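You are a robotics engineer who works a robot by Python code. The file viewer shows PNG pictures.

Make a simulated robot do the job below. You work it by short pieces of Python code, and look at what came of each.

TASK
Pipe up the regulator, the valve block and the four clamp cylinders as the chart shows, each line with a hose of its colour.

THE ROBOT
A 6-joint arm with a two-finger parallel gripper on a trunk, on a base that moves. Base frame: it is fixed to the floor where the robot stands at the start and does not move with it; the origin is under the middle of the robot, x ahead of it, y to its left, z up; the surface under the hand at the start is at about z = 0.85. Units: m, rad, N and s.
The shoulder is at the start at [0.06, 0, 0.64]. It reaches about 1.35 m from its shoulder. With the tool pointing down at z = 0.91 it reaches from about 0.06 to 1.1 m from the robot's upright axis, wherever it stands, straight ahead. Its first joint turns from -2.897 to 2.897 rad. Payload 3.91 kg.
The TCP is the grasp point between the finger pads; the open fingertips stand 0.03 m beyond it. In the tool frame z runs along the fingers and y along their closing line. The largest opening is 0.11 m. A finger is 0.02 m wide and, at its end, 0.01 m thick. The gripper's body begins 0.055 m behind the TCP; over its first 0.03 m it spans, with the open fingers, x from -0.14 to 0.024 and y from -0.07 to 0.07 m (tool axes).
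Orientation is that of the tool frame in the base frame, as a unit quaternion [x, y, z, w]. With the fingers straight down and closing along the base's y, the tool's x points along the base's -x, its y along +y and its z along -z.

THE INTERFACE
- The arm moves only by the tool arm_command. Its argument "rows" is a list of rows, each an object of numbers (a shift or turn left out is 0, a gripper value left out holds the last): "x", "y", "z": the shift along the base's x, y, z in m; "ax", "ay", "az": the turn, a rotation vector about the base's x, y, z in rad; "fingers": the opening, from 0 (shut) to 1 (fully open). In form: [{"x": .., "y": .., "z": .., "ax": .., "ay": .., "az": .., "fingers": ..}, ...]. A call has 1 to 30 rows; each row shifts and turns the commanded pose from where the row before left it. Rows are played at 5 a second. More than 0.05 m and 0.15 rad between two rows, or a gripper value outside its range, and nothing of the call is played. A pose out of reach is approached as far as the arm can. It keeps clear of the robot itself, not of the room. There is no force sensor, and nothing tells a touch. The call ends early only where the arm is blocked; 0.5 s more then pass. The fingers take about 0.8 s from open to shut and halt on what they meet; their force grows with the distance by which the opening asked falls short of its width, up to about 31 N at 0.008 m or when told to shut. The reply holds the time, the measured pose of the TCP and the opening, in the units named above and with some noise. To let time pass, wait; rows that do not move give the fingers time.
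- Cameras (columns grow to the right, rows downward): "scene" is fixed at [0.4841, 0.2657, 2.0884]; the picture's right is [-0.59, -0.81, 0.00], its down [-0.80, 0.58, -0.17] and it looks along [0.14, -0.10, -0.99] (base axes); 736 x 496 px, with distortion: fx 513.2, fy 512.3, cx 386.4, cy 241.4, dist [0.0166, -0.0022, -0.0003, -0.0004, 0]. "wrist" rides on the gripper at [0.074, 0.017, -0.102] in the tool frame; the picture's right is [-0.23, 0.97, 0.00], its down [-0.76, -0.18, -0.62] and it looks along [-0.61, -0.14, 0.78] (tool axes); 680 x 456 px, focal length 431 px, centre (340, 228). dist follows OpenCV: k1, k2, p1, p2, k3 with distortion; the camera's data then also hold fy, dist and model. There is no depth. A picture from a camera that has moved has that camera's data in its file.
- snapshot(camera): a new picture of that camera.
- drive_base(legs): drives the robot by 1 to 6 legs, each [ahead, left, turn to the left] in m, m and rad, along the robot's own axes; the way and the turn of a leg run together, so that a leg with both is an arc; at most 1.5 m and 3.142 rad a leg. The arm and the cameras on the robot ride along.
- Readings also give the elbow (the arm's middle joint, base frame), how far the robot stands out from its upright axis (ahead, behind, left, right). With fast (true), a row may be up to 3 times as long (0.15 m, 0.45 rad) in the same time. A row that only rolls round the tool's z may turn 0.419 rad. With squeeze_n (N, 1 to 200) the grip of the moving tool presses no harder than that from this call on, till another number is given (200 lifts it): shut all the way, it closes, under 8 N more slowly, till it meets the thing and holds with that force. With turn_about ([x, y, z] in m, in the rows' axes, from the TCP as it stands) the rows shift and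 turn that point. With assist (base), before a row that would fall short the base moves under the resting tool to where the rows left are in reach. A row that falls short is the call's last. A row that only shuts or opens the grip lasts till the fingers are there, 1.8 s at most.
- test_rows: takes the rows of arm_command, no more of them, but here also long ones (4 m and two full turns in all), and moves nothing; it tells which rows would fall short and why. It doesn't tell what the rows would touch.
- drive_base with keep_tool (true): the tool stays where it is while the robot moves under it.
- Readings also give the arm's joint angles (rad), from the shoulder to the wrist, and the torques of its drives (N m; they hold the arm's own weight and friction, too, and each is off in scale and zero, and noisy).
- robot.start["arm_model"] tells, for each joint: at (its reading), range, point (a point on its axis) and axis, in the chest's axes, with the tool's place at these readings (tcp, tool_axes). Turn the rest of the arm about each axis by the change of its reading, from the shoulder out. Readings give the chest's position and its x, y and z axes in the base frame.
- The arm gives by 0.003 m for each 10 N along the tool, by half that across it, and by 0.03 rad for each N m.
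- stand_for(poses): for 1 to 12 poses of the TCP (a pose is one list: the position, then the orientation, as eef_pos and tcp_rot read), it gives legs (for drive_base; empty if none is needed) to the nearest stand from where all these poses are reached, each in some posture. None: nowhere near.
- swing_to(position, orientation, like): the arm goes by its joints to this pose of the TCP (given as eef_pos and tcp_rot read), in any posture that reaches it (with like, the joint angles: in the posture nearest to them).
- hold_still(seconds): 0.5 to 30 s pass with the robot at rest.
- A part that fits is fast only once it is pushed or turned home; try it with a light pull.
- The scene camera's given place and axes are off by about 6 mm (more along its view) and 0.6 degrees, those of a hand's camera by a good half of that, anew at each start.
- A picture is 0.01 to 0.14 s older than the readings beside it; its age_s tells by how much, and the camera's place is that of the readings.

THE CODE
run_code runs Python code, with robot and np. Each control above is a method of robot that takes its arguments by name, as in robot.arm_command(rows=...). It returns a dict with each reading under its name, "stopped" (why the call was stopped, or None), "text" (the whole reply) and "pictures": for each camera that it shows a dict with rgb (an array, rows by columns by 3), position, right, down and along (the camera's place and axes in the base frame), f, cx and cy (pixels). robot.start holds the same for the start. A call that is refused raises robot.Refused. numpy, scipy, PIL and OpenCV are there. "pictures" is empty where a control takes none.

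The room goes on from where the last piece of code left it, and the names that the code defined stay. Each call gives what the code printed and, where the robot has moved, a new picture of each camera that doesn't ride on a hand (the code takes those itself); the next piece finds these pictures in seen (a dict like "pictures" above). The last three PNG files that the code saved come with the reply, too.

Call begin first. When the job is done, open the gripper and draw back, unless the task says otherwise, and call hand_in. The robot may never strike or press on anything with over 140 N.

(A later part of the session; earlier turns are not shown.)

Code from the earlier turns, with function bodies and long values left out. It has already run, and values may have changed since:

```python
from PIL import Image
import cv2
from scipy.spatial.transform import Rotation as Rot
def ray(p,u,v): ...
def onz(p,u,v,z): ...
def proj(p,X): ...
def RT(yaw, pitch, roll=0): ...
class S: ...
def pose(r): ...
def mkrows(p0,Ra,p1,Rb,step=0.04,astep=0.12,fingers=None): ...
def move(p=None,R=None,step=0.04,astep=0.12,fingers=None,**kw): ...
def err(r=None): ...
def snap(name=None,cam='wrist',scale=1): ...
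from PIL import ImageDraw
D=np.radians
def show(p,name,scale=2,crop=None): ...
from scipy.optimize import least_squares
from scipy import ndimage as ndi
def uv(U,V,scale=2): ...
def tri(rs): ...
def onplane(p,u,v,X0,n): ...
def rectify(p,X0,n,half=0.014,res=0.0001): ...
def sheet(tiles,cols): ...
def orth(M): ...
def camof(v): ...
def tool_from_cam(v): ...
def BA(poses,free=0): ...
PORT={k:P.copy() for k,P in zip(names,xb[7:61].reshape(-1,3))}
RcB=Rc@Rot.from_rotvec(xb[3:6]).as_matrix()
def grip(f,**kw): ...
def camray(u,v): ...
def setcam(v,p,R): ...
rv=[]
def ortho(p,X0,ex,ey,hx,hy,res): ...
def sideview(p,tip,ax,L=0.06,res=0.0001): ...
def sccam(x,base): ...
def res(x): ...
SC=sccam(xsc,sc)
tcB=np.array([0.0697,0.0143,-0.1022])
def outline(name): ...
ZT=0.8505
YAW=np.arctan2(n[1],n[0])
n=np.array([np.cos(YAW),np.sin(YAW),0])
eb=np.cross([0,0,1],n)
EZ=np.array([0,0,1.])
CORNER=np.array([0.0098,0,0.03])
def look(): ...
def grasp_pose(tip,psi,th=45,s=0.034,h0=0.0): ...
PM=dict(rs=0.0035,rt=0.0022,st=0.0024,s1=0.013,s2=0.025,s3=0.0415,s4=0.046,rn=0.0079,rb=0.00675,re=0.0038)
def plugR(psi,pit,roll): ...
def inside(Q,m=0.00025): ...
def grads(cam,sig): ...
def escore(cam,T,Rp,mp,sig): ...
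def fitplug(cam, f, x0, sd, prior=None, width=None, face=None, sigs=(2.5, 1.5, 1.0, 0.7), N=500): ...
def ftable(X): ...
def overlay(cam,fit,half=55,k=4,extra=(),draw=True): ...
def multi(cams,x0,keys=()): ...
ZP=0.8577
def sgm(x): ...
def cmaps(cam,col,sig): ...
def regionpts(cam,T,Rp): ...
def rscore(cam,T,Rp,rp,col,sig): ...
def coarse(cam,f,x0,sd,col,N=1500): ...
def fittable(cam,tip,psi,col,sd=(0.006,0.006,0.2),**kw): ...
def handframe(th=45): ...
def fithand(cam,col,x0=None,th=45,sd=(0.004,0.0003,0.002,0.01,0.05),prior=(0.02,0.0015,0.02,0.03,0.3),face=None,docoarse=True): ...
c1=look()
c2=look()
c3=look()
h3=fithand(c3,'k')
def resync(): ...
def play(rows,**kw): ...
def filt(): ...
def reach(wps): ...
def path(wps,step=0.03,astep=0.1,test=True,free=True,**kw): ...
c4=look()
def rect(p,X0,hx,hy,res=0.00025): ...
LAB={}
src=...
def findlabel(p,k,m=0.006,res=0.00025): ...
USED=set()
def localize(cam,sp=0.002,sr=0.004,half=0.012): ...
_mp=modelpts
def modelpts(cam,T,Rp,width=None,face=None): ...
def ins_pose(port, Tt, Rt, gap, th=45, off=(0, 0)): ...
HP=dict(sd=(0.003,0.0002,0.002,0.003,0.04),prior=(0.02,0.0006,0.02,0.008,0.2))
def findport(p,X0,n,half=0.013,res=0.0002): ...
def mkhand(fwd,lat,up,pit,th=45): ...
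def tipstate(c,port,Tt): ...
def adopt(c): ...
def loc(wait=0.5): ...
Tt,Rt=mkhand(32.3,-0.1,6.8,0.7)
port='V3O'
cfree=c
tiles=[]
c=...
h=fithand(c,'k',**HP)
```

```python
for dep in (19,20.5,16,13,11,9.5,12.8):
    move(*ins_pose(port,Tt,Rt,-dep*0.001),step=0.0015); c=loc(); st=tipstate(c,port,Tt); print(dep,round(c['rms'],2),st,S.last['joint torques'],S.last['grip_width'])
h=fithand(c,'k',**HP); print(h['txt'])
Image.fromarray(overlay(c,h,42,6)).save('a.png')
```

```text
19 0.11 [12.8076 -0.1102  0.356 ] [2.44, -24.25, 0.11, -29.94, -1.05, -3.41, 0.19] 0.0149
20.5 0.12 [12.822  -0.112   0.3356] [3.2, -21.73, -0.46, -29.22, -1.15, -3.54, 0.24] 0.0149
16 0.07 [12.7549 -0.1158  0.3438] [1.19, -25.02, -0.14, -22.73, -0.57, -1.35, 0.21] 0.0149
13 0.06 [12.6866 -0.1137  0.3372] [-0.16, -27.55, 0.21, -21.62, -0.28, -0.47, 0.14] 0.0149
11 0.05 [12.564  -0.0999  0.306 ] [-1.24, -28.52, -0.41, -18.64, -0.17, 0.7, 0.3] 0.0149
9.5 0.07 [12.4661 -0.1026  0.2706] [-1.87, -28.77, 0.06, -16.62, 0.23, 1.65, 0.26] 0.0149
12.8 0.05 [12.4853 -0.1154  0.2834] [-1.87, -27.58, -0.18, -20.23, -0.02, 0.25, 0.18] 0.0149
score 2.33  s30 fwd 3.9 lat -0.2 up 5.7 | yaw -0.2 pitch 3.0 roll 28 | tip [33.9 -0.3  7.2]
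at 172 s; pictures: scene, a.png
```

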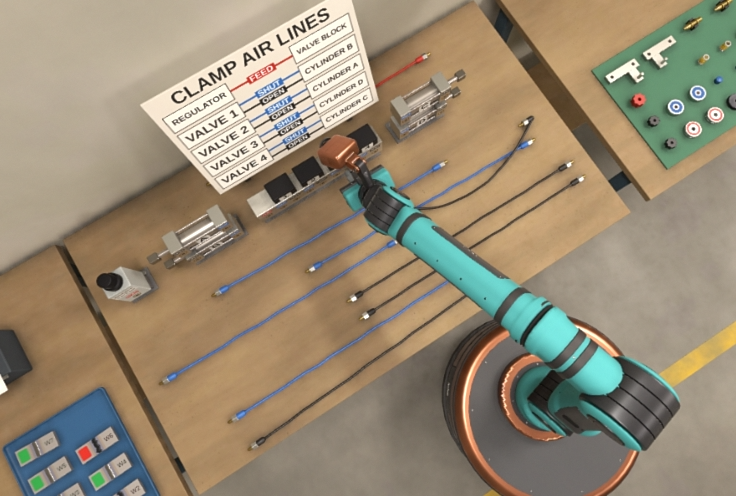

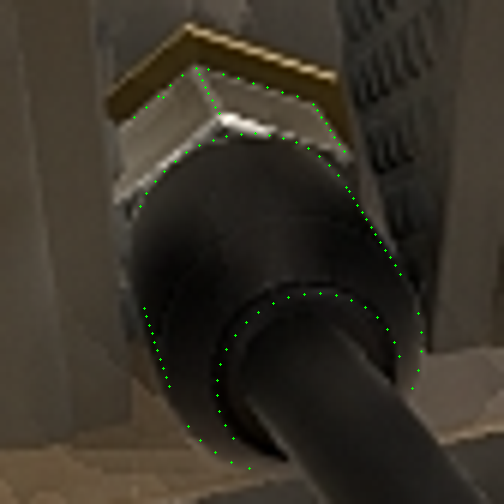

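```python
def release(f=0.23):
    grip(f)
    path([(S.p+EZ*0.02-n*0.006,S.R),(S.p+EZ*0.07-n*0.04,S.R)],step=0.012)
release(); USED.add('V3O')
path([(PORT['V3O']-n*0.06+EZ*0.10-eb*0.05,RT(YAW+D(50),D(15)))]); grip(0.8)
c=loc(); print(c['lm'],c['rms'])
def fseat(port):
    def f(X):
        Rl=plugR(YAW+X[:,1],X[:,2],X[:,3]); return PORT[port]+n*X[:,:1],Rl
    return f
def fitseat(c,port):
    ft=fitplug(c,fseat(port),np.array([0.0125,0,0,0]),np.array([0.0015,0.01,0.01,0]),prior=np.array([0.02,0.05,0.05]),face=PORT[port],sigs=(2,1.3,0.8),N=320)
    ft['txt']='%s depth %.1f yaw %.1f pitch %.1f score %.2f'%(port,ft['x'][0]*1000,*np.degrees(ft['x'][1:3]),ft['score']); return ft
ft=fitseat(c,'V3O'); print(ft['txt']); Image.fromarray(overlay(c,ft,55,6)).save('a.png'); show(c,'v0.png',1.5)
```

```text
['V4O', 'V4O*', 'V1O', 'V2S', 'V2S*', 'V2O', 'V2O*', 'V3S', 'V3S*', 'V3O*', 'V4S', 'V4S*'] 0.04181231997587877
V3O depth 13.1 yaw 0.3 pitch 0.9 score 2.98
at 179 s; pictures: scene, a.png, v0.png
```

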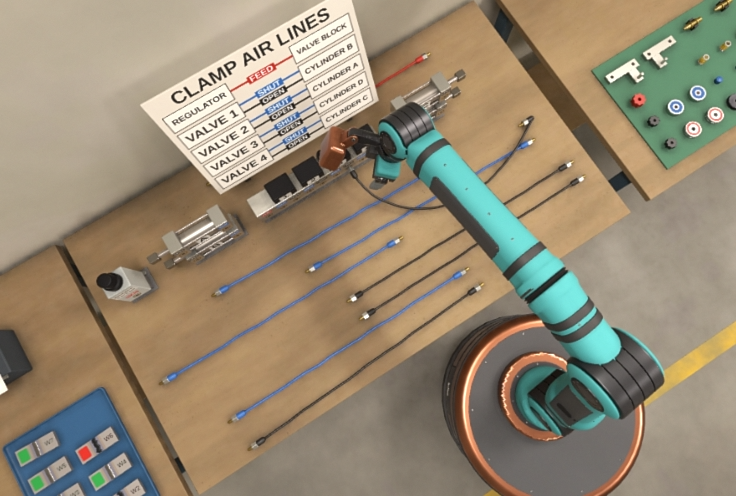

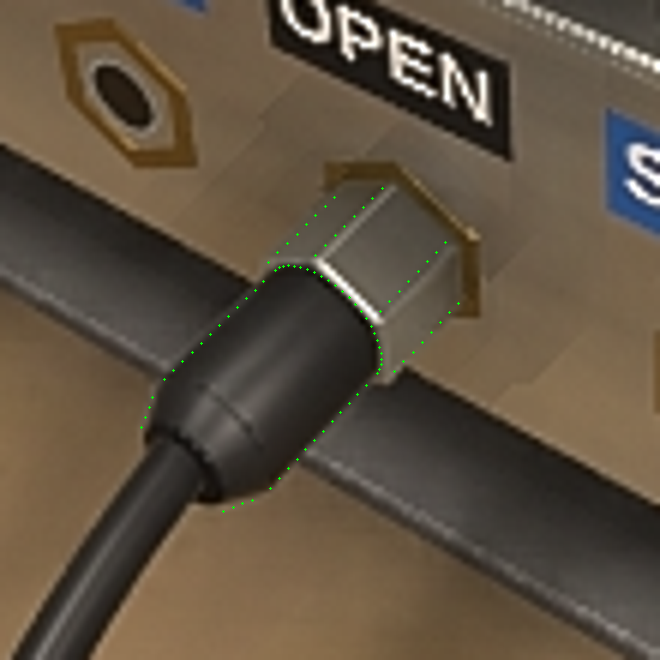

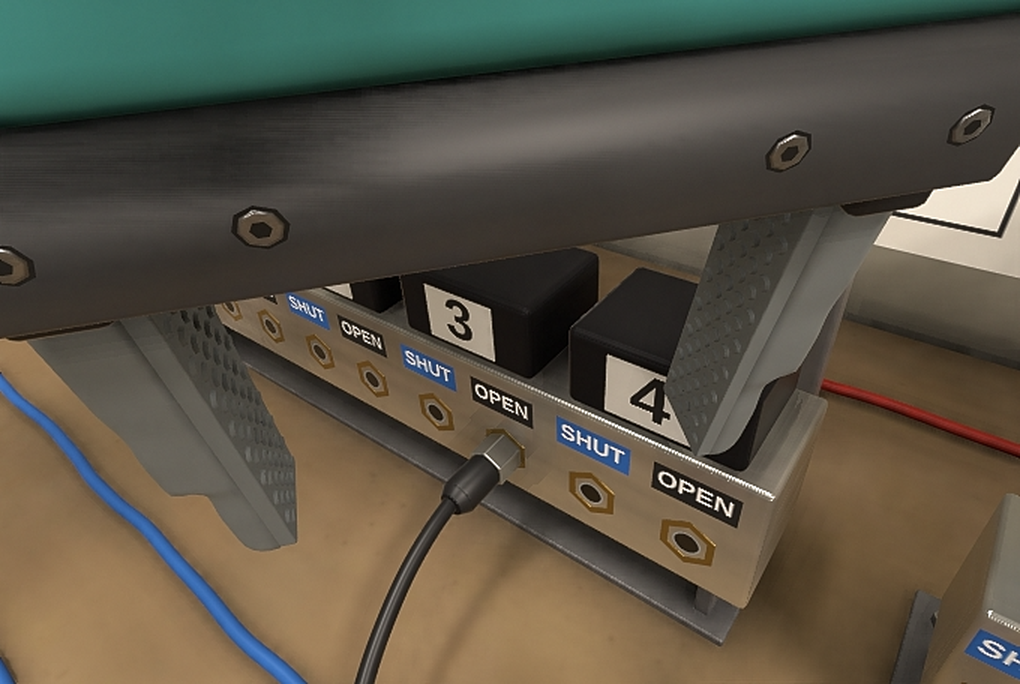

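```python
A0=float(np.mean([P@n for P in PORT.values()])); PB={k:float(P@eb) for k,P in PORT.items()}
def tab(a,b,z): return n*(A0+a)+eb*b+EZ*z
def totab(P): P=np.array(P); return np.stack([P@n-A0,P@eb,P[...,2]],-1)
BOX={'block':([0,PB['V4O']-0.02,0.85],[0.06,PB['F']+0.024,0.935]),'valves':([0.004,PB['V4O']-0.014,0.85],[0.056,PB['V1S']+0.014,0.968]),
'cylR':([0,PB['DO']-0.014,0.85],[0.05,PB['DS']+0.014,1.015]),'rodR':([0.01,PB['DO']-0.08,0.85],[0.04,PB['DO'],1.0]),
'cylL':([0,PB['BS']-0.014,0.85],[0.05,PB['BO']+0.014,1.015]),'rodL':([0.01,PB['BO'],0.85],[0.04,PB['BO']+0.08,1.0]),
'reg':([0,PB['REG']-0.028,0.85],[0.056,PB['REG']+0.028,1.04]),'chart':([0.076,0.03,0.97],[0.25,0.455,1.42]),'wall':([0.235,-2,0],[1,2,3]),
'table':([-0.46,-1.5,0.80],[0.24,1.5,0.848])}
def boxpts(lo,hi,k=5):
    g=np.stack(np.meshgrid(*[np.linspace(a,b,k) for a,b in zip(lo,hi)]),-1).reshape(-1,3); return g
def handpts(w):
    return {'fing':np.r_[boxpts([-.01,-w/2-.01,0],[.01,w/2+.01,0.0295],4),boxpts([-.011,-w/2-.015,-.055],[.011,w/2+.015,0.002],4)],
    'body':boxpts([-.025,-max(.058,w/2+.015),-.105],[.025,max(.058,w/2+.015),-.055],6),'box':boxpts([-.045,-.03,-.095],[-.025,.03,-.06],3),'copper':boxpts([-.15,-.025,-.13],[-.097,.06,-.052],6),
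    'cam':boxpts([.066,0,-.133],[.102,.036,-.097],3)}
S.base=np.array([0.,0.])
def armspheres(p,R):
    W=p-0.205*R[:,2]; Sh=np.array([S.base[0]+0.062,S.base[1],0.64]); d=W-Sh; L=np.linalg.norm(d); l1,l2=0.5945,0.549
    if L>l1+l2: L=l1+l2
    x=(l1*l1-l2*l2+L*L)/(2*L); hh=np.sqrt(max(l1*l1-x*x,0)); u=d/np.linalg.norm(d); up=EZ-u*u[2]; up/=np.linalg.norm(up); E=Sh+u*x+up*hh
    return {'wrist':(np.array([W,W+0.05*R[:,2]]),0.066),'fore':(np.linspace(E,W,12),0.05),'upper':(np.linspace(Sh,E,14),0.06)}
def clear(p,R,w=0.04):
    out=[]
    parts={k:(p+v@R.T,0) for k,v in handpts(w).items()}; parts.update(armspheres(p,R))
    for k,(X,r) in parts.items():
        Y=totab(X)
        for b,(lo,hi) in BOX.items():
            if b=='table' and k=='fing': continue
            dd=np.linalg.norm(np.maximum(np.maximum(np.array(lo)-Y,Y-np.array(hi)),0),axis=1).min()-r
            out.append((round(float(dd)*1000),k,b))
    return sorted(out)
def pathclear(wps,w=None):
    w=S.last['grip_width'] if w is None else w
    best=[]; p,R=S.p,S.R
    for q,Q in wps:
        q=np.array(q,float); Q=R if Q is None else Q; rv=Rot.from_matrix(Q@R.T).as_rotvec(); m=int(max(1,np.linalg.norm(q-p)/0.015,np.linalg.norm(rv)/0.07))
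        for f in np.arange(1,m+1)/m: best.append(clear(p+(q-p)*f,Rot.from_rotvec(rv*f).as_matrix()@R,w)[0])
        p,R=q,Q
    return min(best)
def go(wps,margin=8,**kw):
    c=pathclear(wps)
    if c[0]<margin: raise RuntimeError('too close: %s'%(c,))
    return path(wps,**kw)
print({k:round(v,3) for k,v in PB.items()},A0)
print(clear(S.p,S.R,0.088)[:4]); print(clear(*ins_pose('DO',Tt,Rt,-0.013),0.026)[:5])
def topmap(name,rgb=None,a=(-0.48,0.24),b=(-0.40,0.88),res=0.001,step=0.1):
    w=dict(SC); w['rgb']=snap(None,'scene')['rgb'] if rgb is None else rgb
    im=Image.fromarray(ortho(w,tab((a[0]+a[1])/2,(b[0]+b[1])/2,0.856),-eb,n,(b[1]-b[0])/2,(a[1]-a[0])/2,res)); d=ImageDraw.Draw(im)
    for aa in np.arange(np.ceil(a[0]/step),a[1]/step+1e-6)*step:
        for bb in np.arange(np.ceil(b[0]/step),b[1]/step+1e-6)*step:
            u,v=(b[1]-bb)/res,(a[1]-aa)/res; d.line((u-3,v,u+3,v),fill='white'); d.line((u,v-3,u,v+3),fill='white')
            d.text((u-10,2),'%.2f'%bb,fill='white')
        d.text((2,(a[1]-aa)/res-5),'%.2f'%aa,fill='white')
    im.save(name); S.map=(a[1],b[1],res)
def mp(u,v): a1,b1,res=S.map; return tab(a1-v*res,b1-u*res,ZP)
grip(0.3)
go([(S.p+[-0.1,0,0.08],S.R),([0.62,-0.2,1.03],RT(D(-40),D(10)))])
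c=loc(); show(c,'v0.png',1.5)
print(totab(onz(SC,527,121,ZP)),onz(SC,527,121,ZP))
```

```text
{'DS': 0.006, 'CS': 0.006, 'DO': -0.102, 'V4O': 0.092, 'F': 0.39, 'BS': 0.478, 'AS': 0.478, 'BO': 0.586, 'REG': 0.742, 'AO': 0.586, 'CO': -0.102, 'V1S': 0.35, 'V1O': 0.314, 'V2S': 0.276, 'V2O': 0.24, 'V3S': 0.202, 'V3O': 0.166, 'V4S': 0.128} 0.8542120253822797
[(13, 'fing', 'valves'), (32, 'copper', 'chart'), (40, 'fing', 'block'), (53, 'fing', 'cylR')]
[(6, 'fing', 'cylR'), (8, 'copper', 'cylR'), (16, 'fing', 'rodR'), (25, 'copper', 'rodR'), (43, 'box', 'cylR')]
[-0.1235 -0.2897  0.8577] [ 0.7068 -0.344   0.8577]
at 185 s; pictures: scene, v0.png
```

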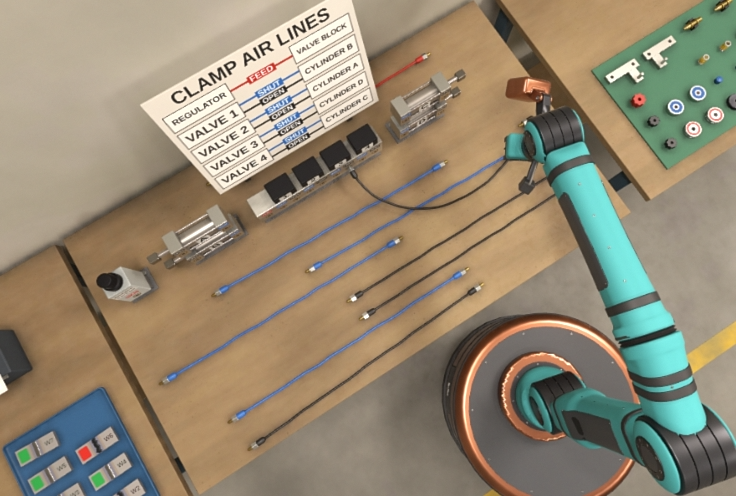

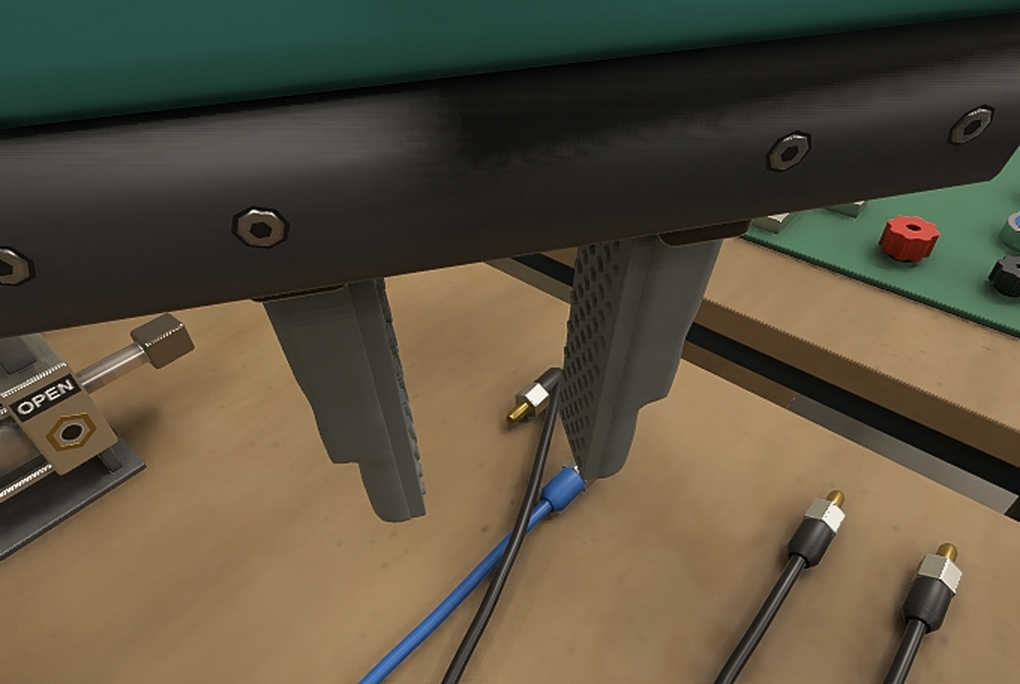

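```python
def campose(target,yaw,down,dist,row=120):
    # tool pose whose camera sees 'target' in the free part of the picture
    R=RT(yaw,D(90-down-38+np.degrees(np.arctan((228-row)/431))))
    C=R@RcB; d=C@camray(340,row); return np.array(target)-d*dist-R@tcB,R
grip(0.9)
X=np.array([0.707,-0.335,0.865])
go([campose(X,D(10),40,0.25)]); ca=loc()
go([campose(X,D(-100),50,0.25)]); cb=loc()
show(ca,'v0.png',1.5);show(cb,'v1.png',1.5)
```

```text
at 194 s; pictures: scene, v0.png, v1.png
```

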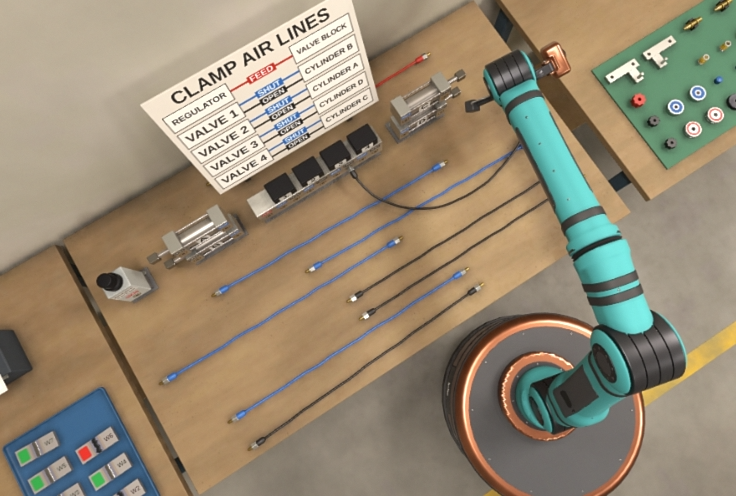

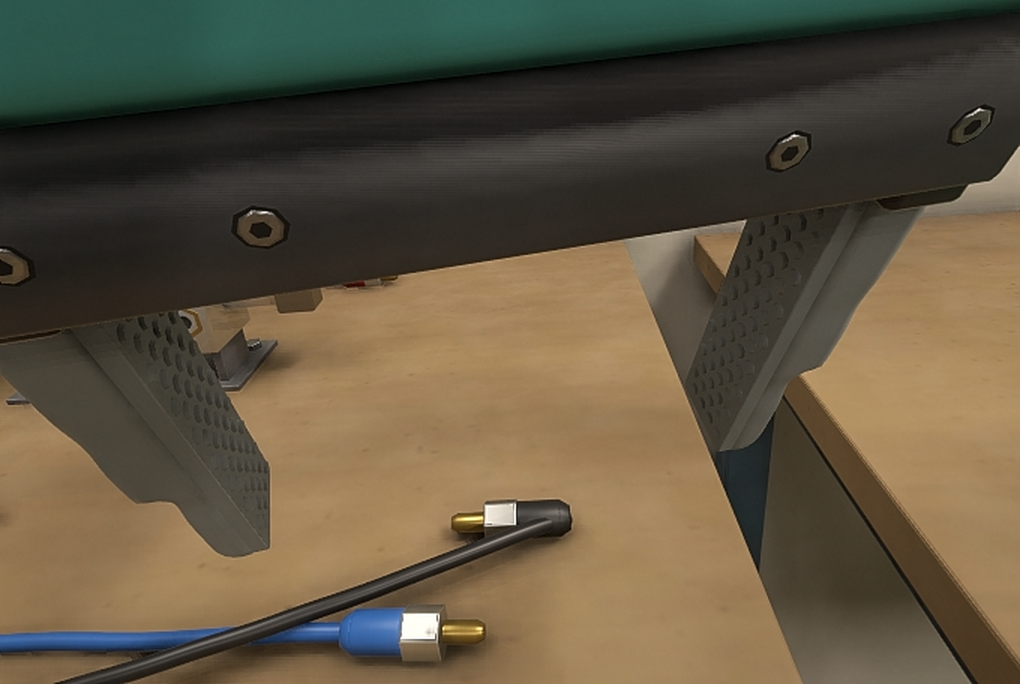

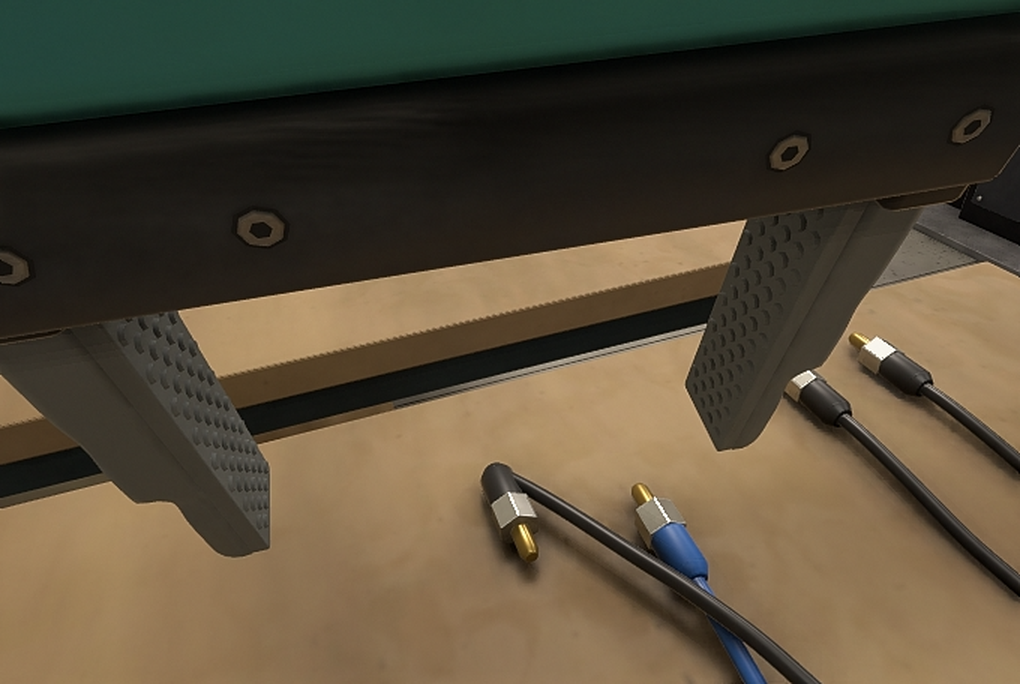

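```python
def wmap(c,name,a,b,res=0.0005,step=0.05,z=0.854):
    im=Image.fromarray(ortho(c,tab((a[0]+a[1])/2,(b[0]+b[1])/2,z),-eb,n,(b[1]-b[0])/2,(a[1]-a[0])/2,res)); d=ImageDraw.Draw(im)
    for aa in np.arange(np.ceil(a[0]/step),a[1]/step+1e-6)*step:
        for bb in np.arange(np.ceil(b[0]/step),b[1]/step+1e-6)*step:
            u,v=(b[1]-bb)/res,(a[1]-aa)/res; d.line((u-3,v,u+3,v),fill='white'); d.line((u,v-3,u,v+3),fill='white')
            d.text((u-10,2),'%.2f'%bb,fill='white')
        d.text((2,(a[1]-aa)/res-5),'%.2f'%aa,fill='white')
    im.save(name); S.map=(a[1],b[1],res)
grip(1)
go([campose(tab(-0.19,-0.18,ZP),D(-50),75,0.33)]); ca=loc()
wmap(ca,'a.png',(-0.33,-0.05),(-0.35,0.03),res=0.0004)
```

```text
at 198 s; pictures: scene, a.png
```

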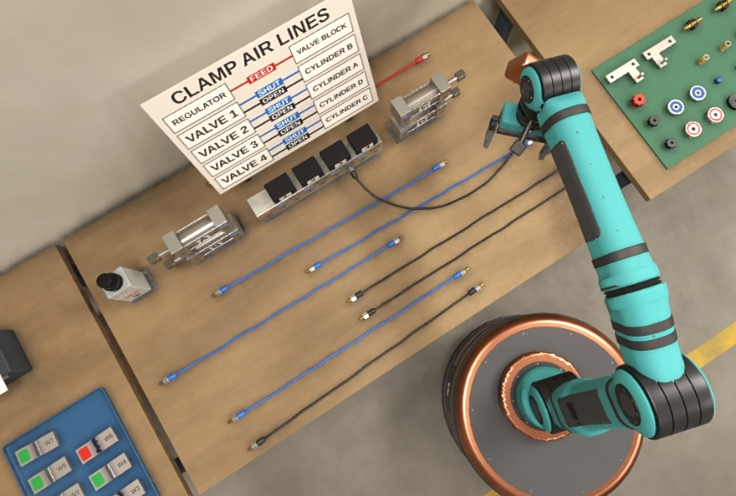

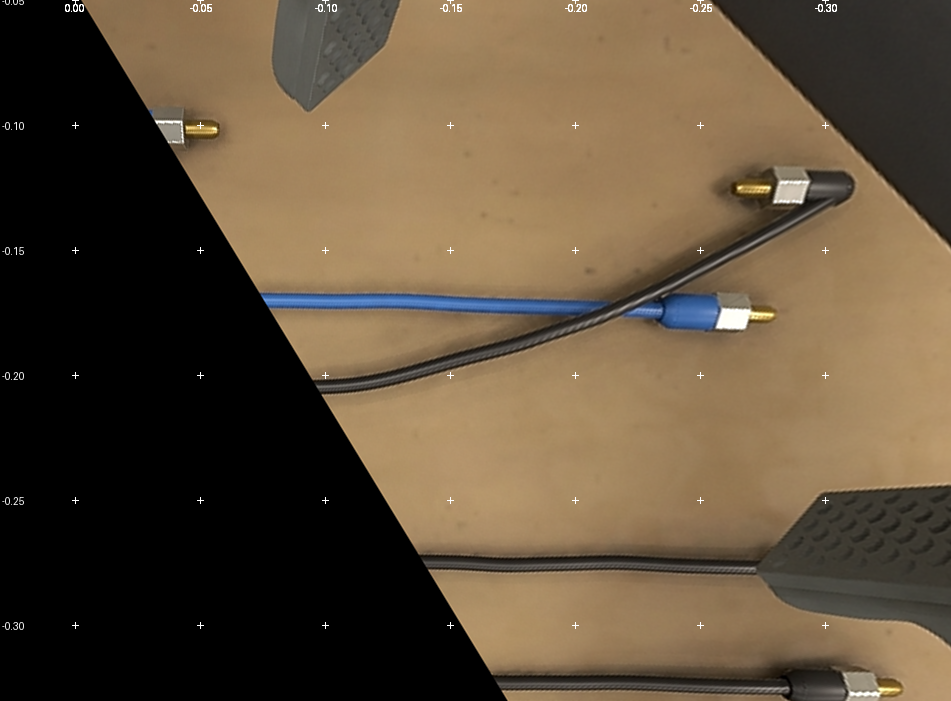

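```python
ft=fittable(ca,mp(735,187),YAW+D(90),'k'); print(ft['score'],totab(ft['T']),np.degrees(ft['psi']-YAW))
ft2=fittable(cb,mp(735,187),YAW+D(90),'k'); print(ft2['score'],totab(ft2['T']),np.degrees(ft2['psi']-YAW))
T=(ft['T']+ft2['T'])/2; psi=ft['psi']; u=np.array([np.cos(psi),np.sin(psi),0])
ctr=T-u*0.024
grip(0.62)
Rv=RT(psi-D(90),0)
go([(np.r_[ctr[:2],ZT+0.03+0.06],Rv)]); go([(np.r_[ctr[:2],ZT+0.03+0.002],Rv)],step=0.012)
c=loc(); show(c,'v0.png',1.5); sheet([overlay(ca,ft,40,6),overlay(cb,ft2,40,6)],2).save('a.png')
```

```text
2.818610235123339 [-0.1252 -0.2618  0.8577] 88.3693342540097
3.0674512023788956 [-0.1249 -0.2605  0.8577] 89.36333065205302
at 203 s; pictures: scene, v0.png, a.png
```

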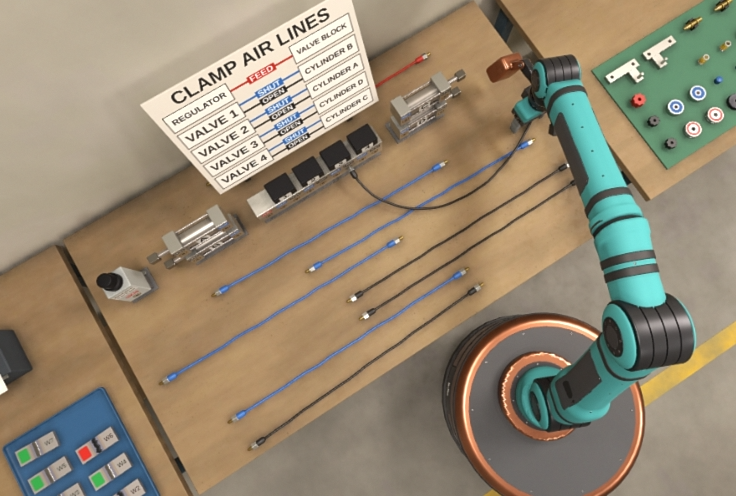

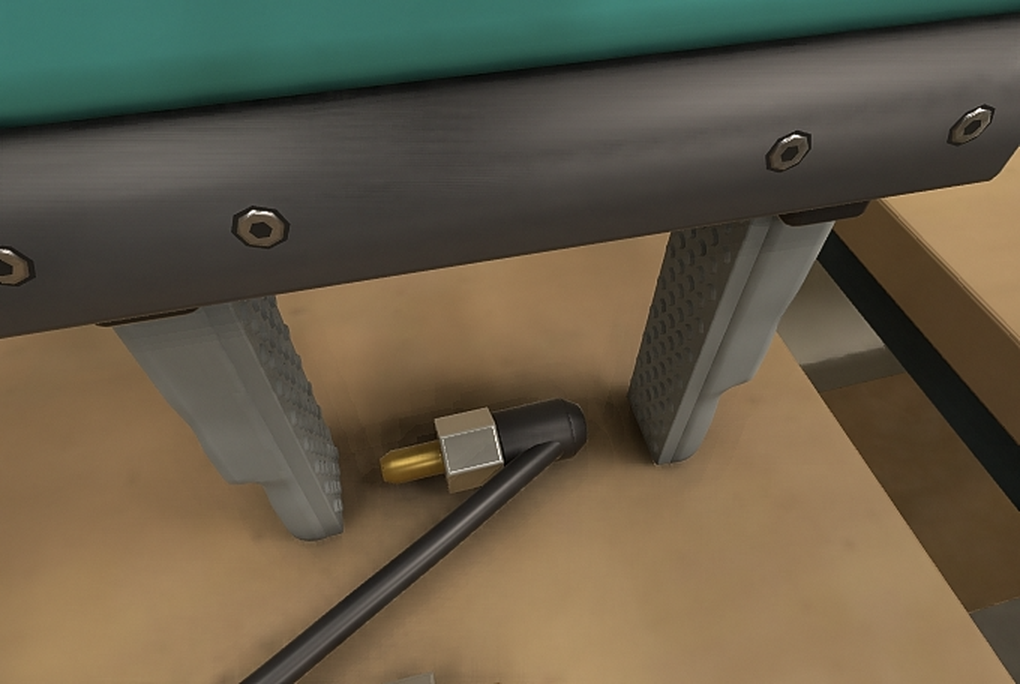

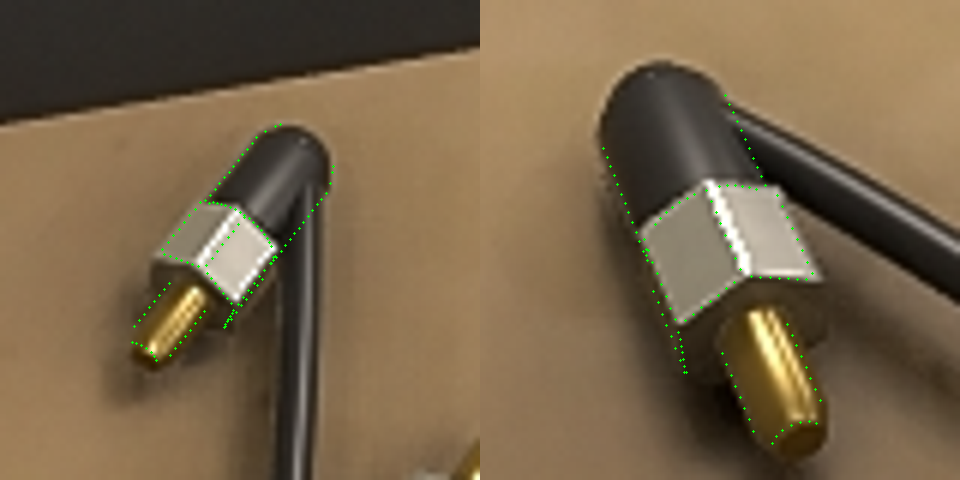

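```python
r=grip(0,squeeze_n=6); robot.hold_still(seconds=0.5); print(S.last['grip_width']); S.last=robot.hold_still(seconds=0.5); print(S.last['grip_width'])
ca=look()
piv=T-u*0.045; p0=S.p+EZ*0.004; R_0=S.R.copy()
wps=[(p0,R_0)]
for a in np.linspace(0,-105,8)[1:]:
    Q=Rot.from_euler('z',D(a)).as_matrix(); wps.append((piv+Q@(p0-piv),Q@R_0))
go(wps,astep=0.09); cb=look(); print(S.last['grip_width'])
show(ca,'v0.png',1.2); show(cb,'v1.png',1.2)
```

```text
0.0448
0.0448
0.0448
at 211 s; pictures: scene, v0.png, v1.png
```

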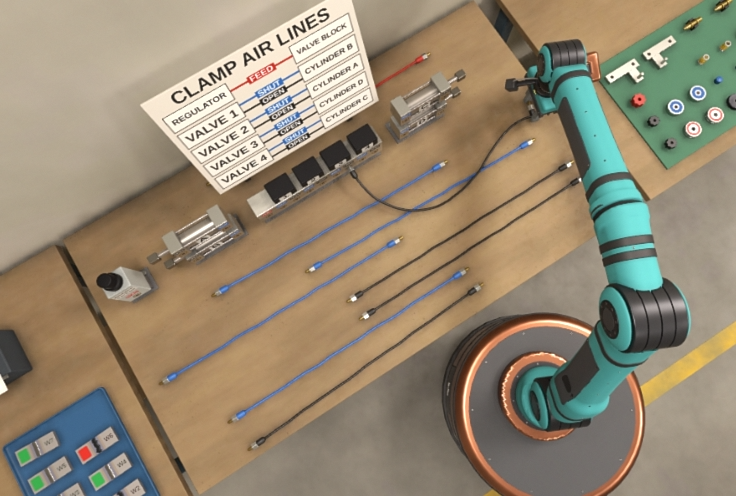

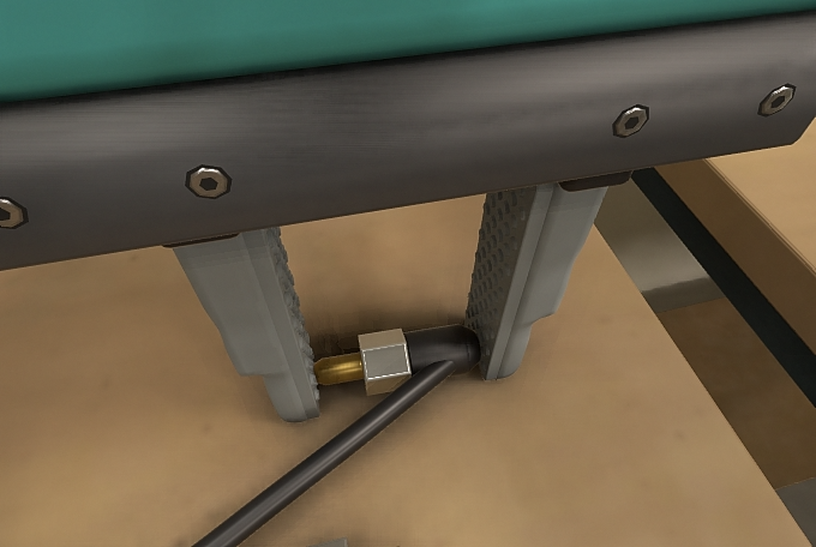

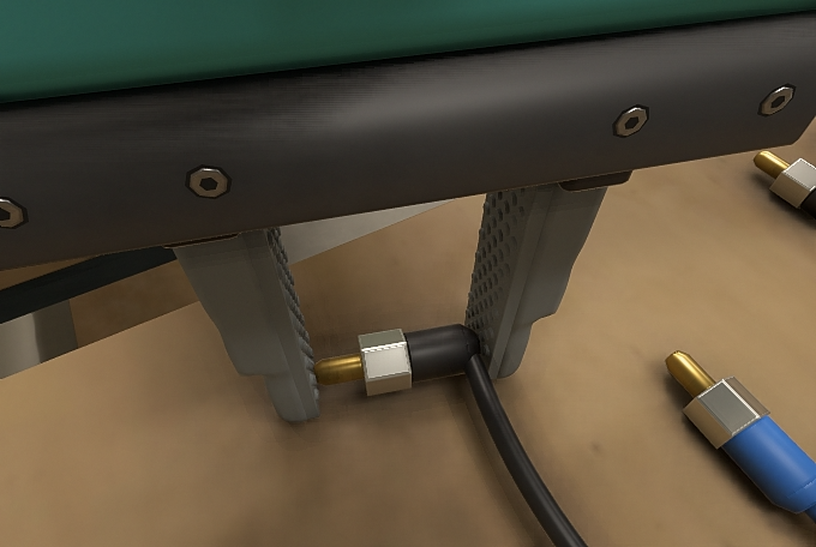

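```python
move(S.p-EZ*0.0035); grip(0.55,squeeze_n=200); go([(S.p+EZ*0.07,S.R)],step=0.015)
psi2=psi+D(-105); tip2=piv+0.045*np.array([np.cos(psi2),np.sin(psi2),0])
def prelook(tip,psi,col,open_=0.3,h=0.045,name='a.png',th=22,**kw):
    if abs(S.last['grip_width']/0.11-open_)>0.02: grip(open_)
    go([grasp_pose(tip,psi,th,h0=h)]); c=loc()
    ft=fittable(c,tip,psi,col,width=S.last['grip_width'],**kw); ft['cam']=c
    print('prelook: score %.2f colour %.2f tip(a,b) %s psi(table) %.1f roll %.0f shift %s'%(ft['score'],ft['cs'],totab(ft['T'])[:2],np.degrees(ft['psi']-YAW),np.degrees(ft['x'][3])%60,(ft['T'][:2]-np.array(tip)[:2])*1000),len(c['lm']))
    Image.fromarray(overlay(c,ft,110,3)).save(name); return ft
ft=prelook(tip2,psi2,'k')
```

```text
prelook: score 2.72 colour 1.67 tip(a,b) [-0.0793 -0.3189] psi(table) -14.2 roll 30 shift [ 3.9273 -0.1522] 0
at 219 s; pictures: scene, a.png
```

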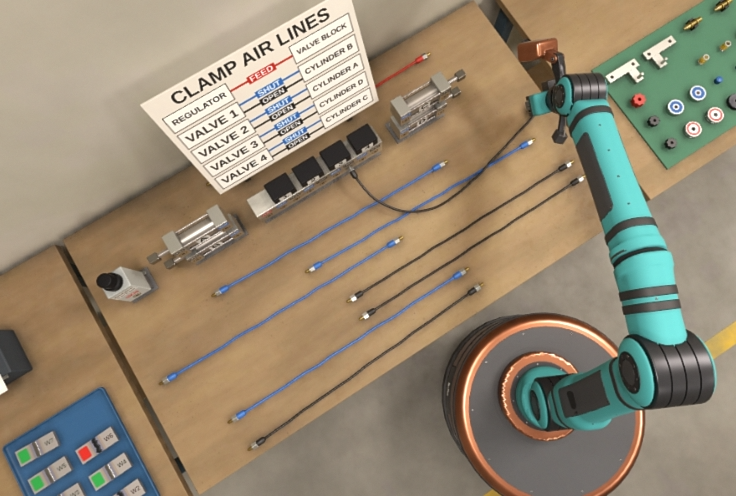

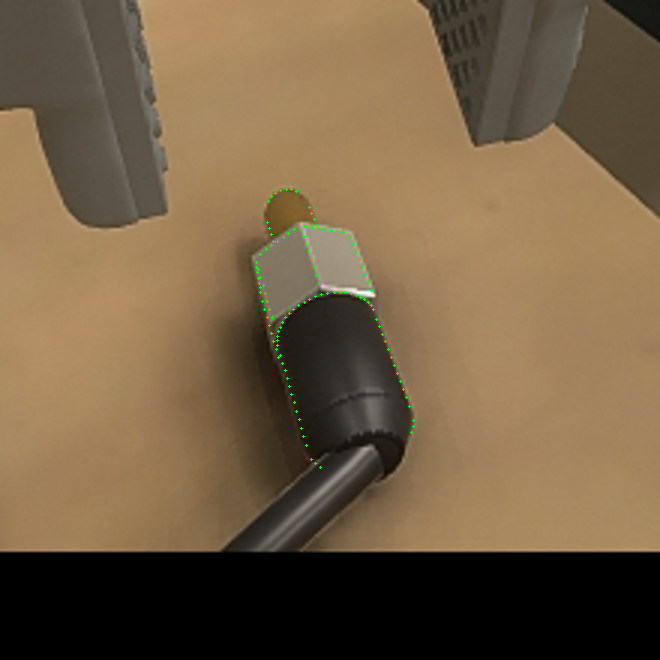

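```python
def handview(c,Tt,Rt,half=42,k=5): return overlay(c,{'T':c['tool'][0]+c['tool'][1]@Tt,'R':c['tool'][1]@Rt},half,k,draw=False)
def grasp(ft,col,th=45,s=0.033,dpsi=0,h0=-0.0003,lift=0.03,margin=8):
    u=ft['R'][:,0]; psi=ft['psi']+dpsi; tipv=ft['T']-u*s+s*np.array([np.cos(psi),np.sin(psi),0])
    go([grasp_pose(tipv,psi,th,s,h0=0.025)],margin=margin)
    go([grasp_pose(tipv,psi,th,s,h0=0.004)],step=0.008,margin=margin); tq0=np.array(S.last['joint torques'])
    move(*grasp_pose(tipv,psi,th,s,h0=h0),step=0.003); c0=loc(); print('torque change',np.array(S.last['joint torques'])-tq0)
    r=grip(0); c1=loc()
    move(S.p+EZ*lift,step=0.012); c2=loc(); w=S.last['grip_width']
    x0=[s-0.030,0,0.0065,0,0,0]
    h1=fithand(c1,col,x0=x0,th=th,**HP); h2=fithand(c2,col,x0=x0,th=th,**HP); print('width',r['grip_width'],w); print(h1['txt']); print(h2['txt'])
    sheet([overlay(c0,h1,42,5,draw=False),overlay(c1,h1,42,5),overlay(c2,h2,42,5)],3).save('a.png')
    S.hand=[h1,h2]; S.col=col; S.th=th; S.s=s
    return h2
h=grasp(ft,'k')
```

```text
torque change [ 0.09  5.02 -0.74  4.81 -0.24  0.76  0.01]
width 0.0152 0.0152
score 1.75  s30 fwd -6.0 lat 0.3 up 10.1 | yaw 0.1 pitch -10.6 roll 103 | tip [23.5  0.3  4.5]
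score 2.34  s30 fwd 2.1 lat -0.1 up 7.4 | yaw -0.3 pitch 1.1 roll 31 | tip [32.1 -0.3  8. ]
at 225 s; pictures: scene, a.png
```

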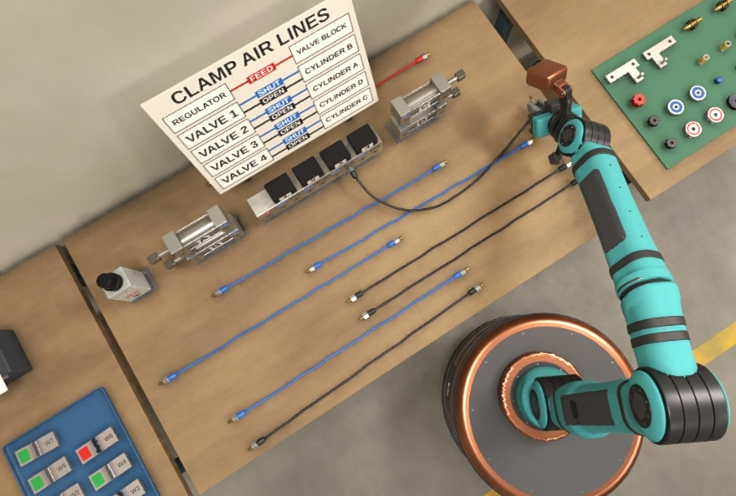

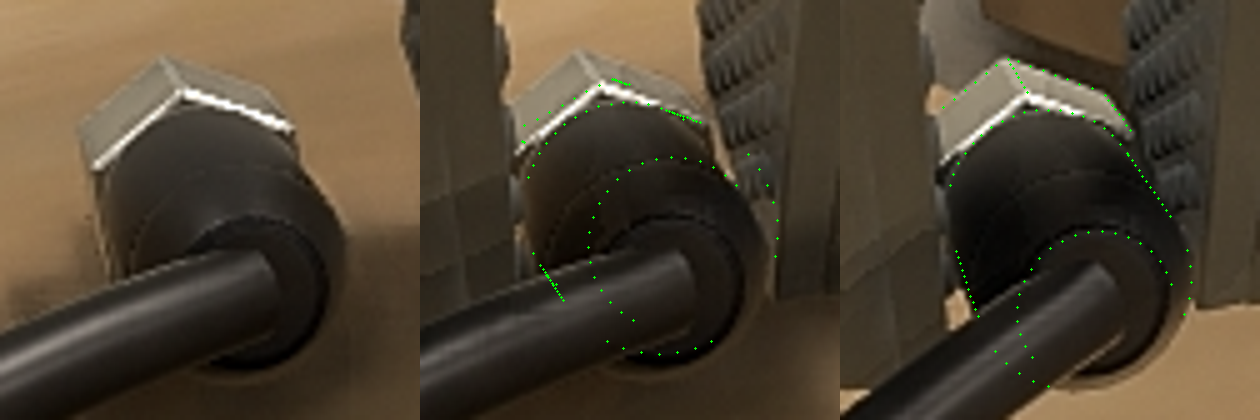

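```python
HP=dict(sd=(0.0015,0.0002,0.002,0.003,0.015),prior=(0.002,0.0005,0.004,0.006,0.03),docoarse=False)
def handest():
    hs=sorted(S.hand,key=lambda h:-h['score']); hs=[h for h in hs if h['score']>hs[0]['score']-0.45]
    F=handframe(S.th); tip=np.median([F.T@(h['Tt']-CORNER) for h in hs],0)*1000; pit=np.median([np.degrees(h['x'][4]) for h in hs])
    S.Tt,S.Rt=mkhand(tip[0]-0.3,0.0,tip[2]-0.35,pit*0.6,S.th); return tip,pit
def refit(c):
    h=fithand(c,S.col,x0=[S.s-0.030,0,0.0068,0,0,0],th=S.th,**HP); return h
def approach(port,via=(),gap=0.035,rise=0.035,**kw):
    handest()
    go(list(via)+[ins_pose(port,S.Tt,S.Rt,gap+0.02,S.th,off=(0,rise))],step=0.02,**kw)
    go([ins_pose(port,S.Tt,S.Rt,gap,S.th)],step=0.012); c=loc(); print(c['lm'],'rms %.2f'%c['rms'],c.get('dx',np.zeros(3))*1000)
    if len(c['lm'])>=2: adopt(c)
    h=refit(c); print(h['txt'],S.last['grip_width'])
    old=[x for x in S.hand[-1:] if np.linalg.norm((x['Tt']-h['Tt']))<0.003 and abs((handframe(S.th).T@(x['Tt']-h['Tt']))[2])<0.0008]
    S.hand=old+[h]; print('hand',handest())
    a=Image.fromarray(overlay(c,h,45,6,extra=[(PORT[port],'red')])); b=Image.fromarray(c['rgb']).rotate(180).resize((805,540),Image.LANCZOS)
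    o=Image.new('RGB',(1345,540)); o.paste(a,(0,0)); o.paste(b,(540,0)); o.save('a.png'); return c
def insert(port,off=(0,0)):
    Tt,Rt,th=S.Tt,S.Rt,S.th
    def step(dep,st=0.0015,pr=True):
        move(*ins_pose(port,Tt,Rt,-dep*0.001,th,off),step=st); c=loc(); s_=tipstate(c,port,Tt)
        if pr: print('cmd %.1f -> %s lm %d rms %.2f tq %s'%(dep,np.round(s_,2),len(c['lm']),c['rms'],S.last['joint torques'][4:6]))
        if len(c['lm'])<1: raise RuntimeError('no landmarks')
        return c,s_
    c,s_=step(-6,0.006,False); adopt(c)
    c,s_=step(-3.5,0.002); cfree=c
    if np.hypot(s_[1]-off[0]*1000,s_[2]-off[1]*1000)>0.6: adopt(c); c,s_=step(-3,0.002)
    for dep in (2,5):
        c,s_=step(dep)
        if dep-s_[0]>3.0:
            print('blocked at the mouth'); step(-4); return False
    prev=s_[0]; ok=False
    for dep in (10,14,17,19.5,21.5,23):
        c,s_=step(dep)
        if s_[0]>10.5 and prev>10.5 and s_[0]-prev<0.7 and dep-s_[0]>5.8: ok=True; break
        if dep-s_[0]>9.5: break
        prev=s_[0]
    home=s_[0]; cp=c
    step(home,pr=False); c,s2=step(home-3.2); held=abs(s2[0]-home)<0.8
    step(home-0.2,pr=False)
    sheet([handview(x,Tt,Rt) for x in (cfree,cp,c)],3).save('a.png')
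    print('home',ok,'depth %.1f'%home,'held',held); return ok and held
S.hand=S.hand[1:]
c=approach('DO',via=[(S.p+EZ*0.05,S.R)])
```

```text
['DS', 'DS*'] rms 0.07 [ 0.2217 -0.0451 -1.6428 -2.876  -0.3021 -0.106 ]
score 2.09  s30 fwd 2.7 lat -0.3 up 7.1 | yaw -0.1 pitch 0.7 roll 30 | tip [32.7 -0.3  7.5] 0.0152
hand (array([32.3728, -0.3121,  7.7282]), np.float64(0.8810557310899021))
at 231 s; pictures: scene, a.png
```

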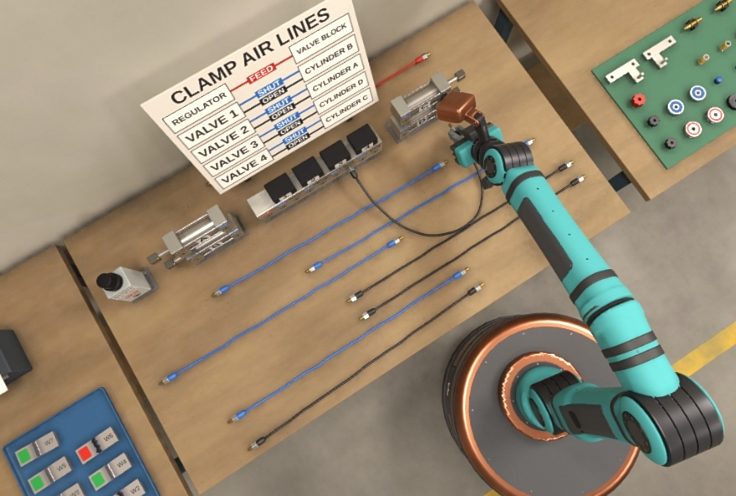

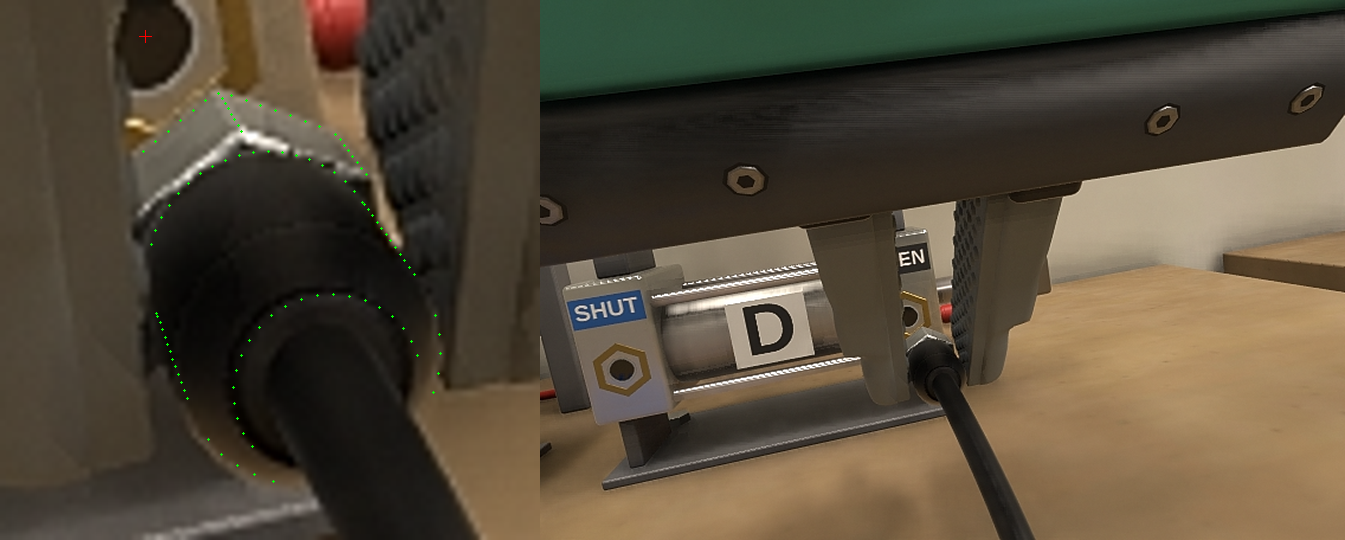

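```python
def findlabel(p,k,m=0.006,res=0.00025):
    X0,T=LAB[k]; hy,hx=(T.shape[0]-1)/2*res,(T.shape[1]-1)/2*res
    if (X0-p['position'])@p['along']<0.05: return None
    u,v=proj(p,X0)
    if not(20<u<660 and 10<v<446): return None
    im=rect(p,X0,hx+m,hy+m)
    c=cv2.matchTemplate(cv2.GaussianBlur(im[...,:2].mean(-1).astype(np.float32),(0,0),1),cv2.GaussianBlur(T[...,:2].mean(-1).astype(np.float32),(0,0),1),cv2.TM_CCOEFF_NORMED)
    j,i=np.unravel_index(np.argmax(c),c.shape)
    if not(0<j<c.shape[0]-1 and 0<i<c.shape[1]-1): return None
    di=0.5*(c[j,i-1]-c[j,i+1])/(c[j,i-1]-2*c[j,i]+c[j,i+1]); dj=0.5*(c[j-1,i]-c[j+1,i])/(c[j-1,i]-2*c[j,i]+c[j+1,i])
    Xc=X0-eb*((i+di)*res-m)-EZ*((j+dj)*res-m)
    return proj(p,Xc),float(c[j,i]),Xc
tiles=[]
for k,(i,U,V,ot) in {'LD':(12,653,650,[(0,780,645),(1,1232,550)]),'LC':(12,614,418,[(0,758,435)]),'LA':(3,662,383,[(2,275,484)]),'LB':(3,692,595,[])}.items():
    X=tri([ray(rv[i],*uv(U,V))]+[ray(rv[j],*uv(a,b)) for j,a,b in ot]) if ot else onplane(rv[i],*uv(U,V),LAB['LA'][0],n)
    for it in range(2):
        LAB[k]=(X,rect(rv[i],X,0.012,0.012)); rs=[]
        for c_ in rv:
            f=findlabel(c_,k,0.004)
            if f and f[1]>0.9 and np.linalg.norm(X-c_['position'])<0.45: rs.append(ray(c_,*f[0]))
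        X=tri(rs)
    LAB[k]=(X,rect(rv[i],X,0.012,0.012)); print(k,totab(X),len(rs)); tiles.append(LAB[k][1])
src['AO']=3
for k in list(PORT):
    X,T=LAB[k]; LAB[k+'h']=(X-eb*0.007,T[:,56:].copy())
LAB['RT']=(PORT['REG']+EZ*0.054,rect(rv[4],PORT['REG']+EZ*0.054,0.02,0.01))
def localize(cam,sp=0.002,sr=0.004,half=0.012):
    c=cam; p0,R0_=cam['tool']
    for it in range(3):
        L=[]
        for k,X in PORT.items():
            if np.linalg.norm(X-c['position'])>0.42 or k in USED: continue
            f=findport(c,X,n,half=half if it==0 else 0.008)
            if f and f[1]>0.86: L.append((k,X,f[0]))
        for k,(X,T) in LAB.items():
            if np.linalg.norm(X-c['position'])>0.42: continue
            if k.endswith('h') and (k[:-1]+'*' in [l[0] for l in L] or np.linalg.norm(X-c['position'])>0.25): continue
            f=findlabel(c,k,m=(0.0035 if k.endswith('h') else 0.006) if it==0 else 0.002)
            if f and f[1]>0.86: L.append((k+'*',X,f[0]))
        if not L: c=dict(cam); c['lm']=[]; c['rms']=9; c['dx']=np.zeros(6); return c
        X=np.array([l[1] for l in L]);Q=np.array([l[2] for l in L])
        def mk(x): return setcam(cam,p0+x[:3],Rot.from_rotvec(x[3:]).as_matrix()@R0_)
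        def res(x): return np.r_[(proj(mk(x),X)-Q).ravel()/0.2,x[:3]/sp,x[3:]/sr]
        o=least_squares(res,np.zeros(6),x_scale=0.001,loss='soft_l1',f_scale=1.5); c=mk(o.x)
        if it==1 and np.abs(o.x[:3]).max()<0.004: break
    c['lm']=[l[0] for l in L]; c['rms']=float(np.sqrt(np.mean((proj(c,X)-Q)**2))); c['dx']=o.x
    return c
c=loc(0); print(c['lm'],c['rms'],c['dx']*1000); adopt(c)
if len(c['lm'])>=3 and c['rms']<0.3: ok=insert('DO')
```

```text
LD [ 0.0037 -0.0479  0.9009] 5
LC [ 0.0037 -0.047   0.9866] 4
LA [0.0037 0.5318 0.986 ] 3
LB [0.0038 0.532  0.9011] 4
['DS', 'DS*', 'LD*', 'DOh*'] 0.06732063019898296 [-0.8134 -0.2225  0.2877 -2.0522 -0.5359 -0.5044]
cmd -3.5 -> [-3.73 -0.61  0.03] lm 4 rms 0.07 tq [0.24, -0.6]
cmd -3.0 -> [-3.43  0.59 -0.57] lm 4 rms 0.08 tq [0.33, -0.65]
cmd 2.0 -> [ 1.21  0.61 -0.79] lm 4 rms 0.07 tq [0.35, -0.57]
cmd 5.0 -> [ 3.18  0.06 -0.03] lm 4 rms 0.07 tq [0.27, -0.8]
cmd 10.0 -> [ 7.43  0.09 -0.04] lm 4 rms 0.11 tq [0.53, -1.45]
cmd 14.0 -> [9.39 0.07 0.01] lm 3 rms 0.05 tq [0.67, -2.6]
cmd 17.0 -> [13.49  0.08 -0.01] lm 2 rms 0.02 tq [0.79, -2.26]
cmd 19.5 -> [13.58  0.08  0.  ] lm 2 rms 0.02 tq [0.79, -3.02]
cmd 10.4 -> [12.15  0.08 -0.16] lm 2 rms 0.01 tq [0.09, 1.54]
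home True depth 13.6 held False
at 247 s; pictures: scene, a.png
```

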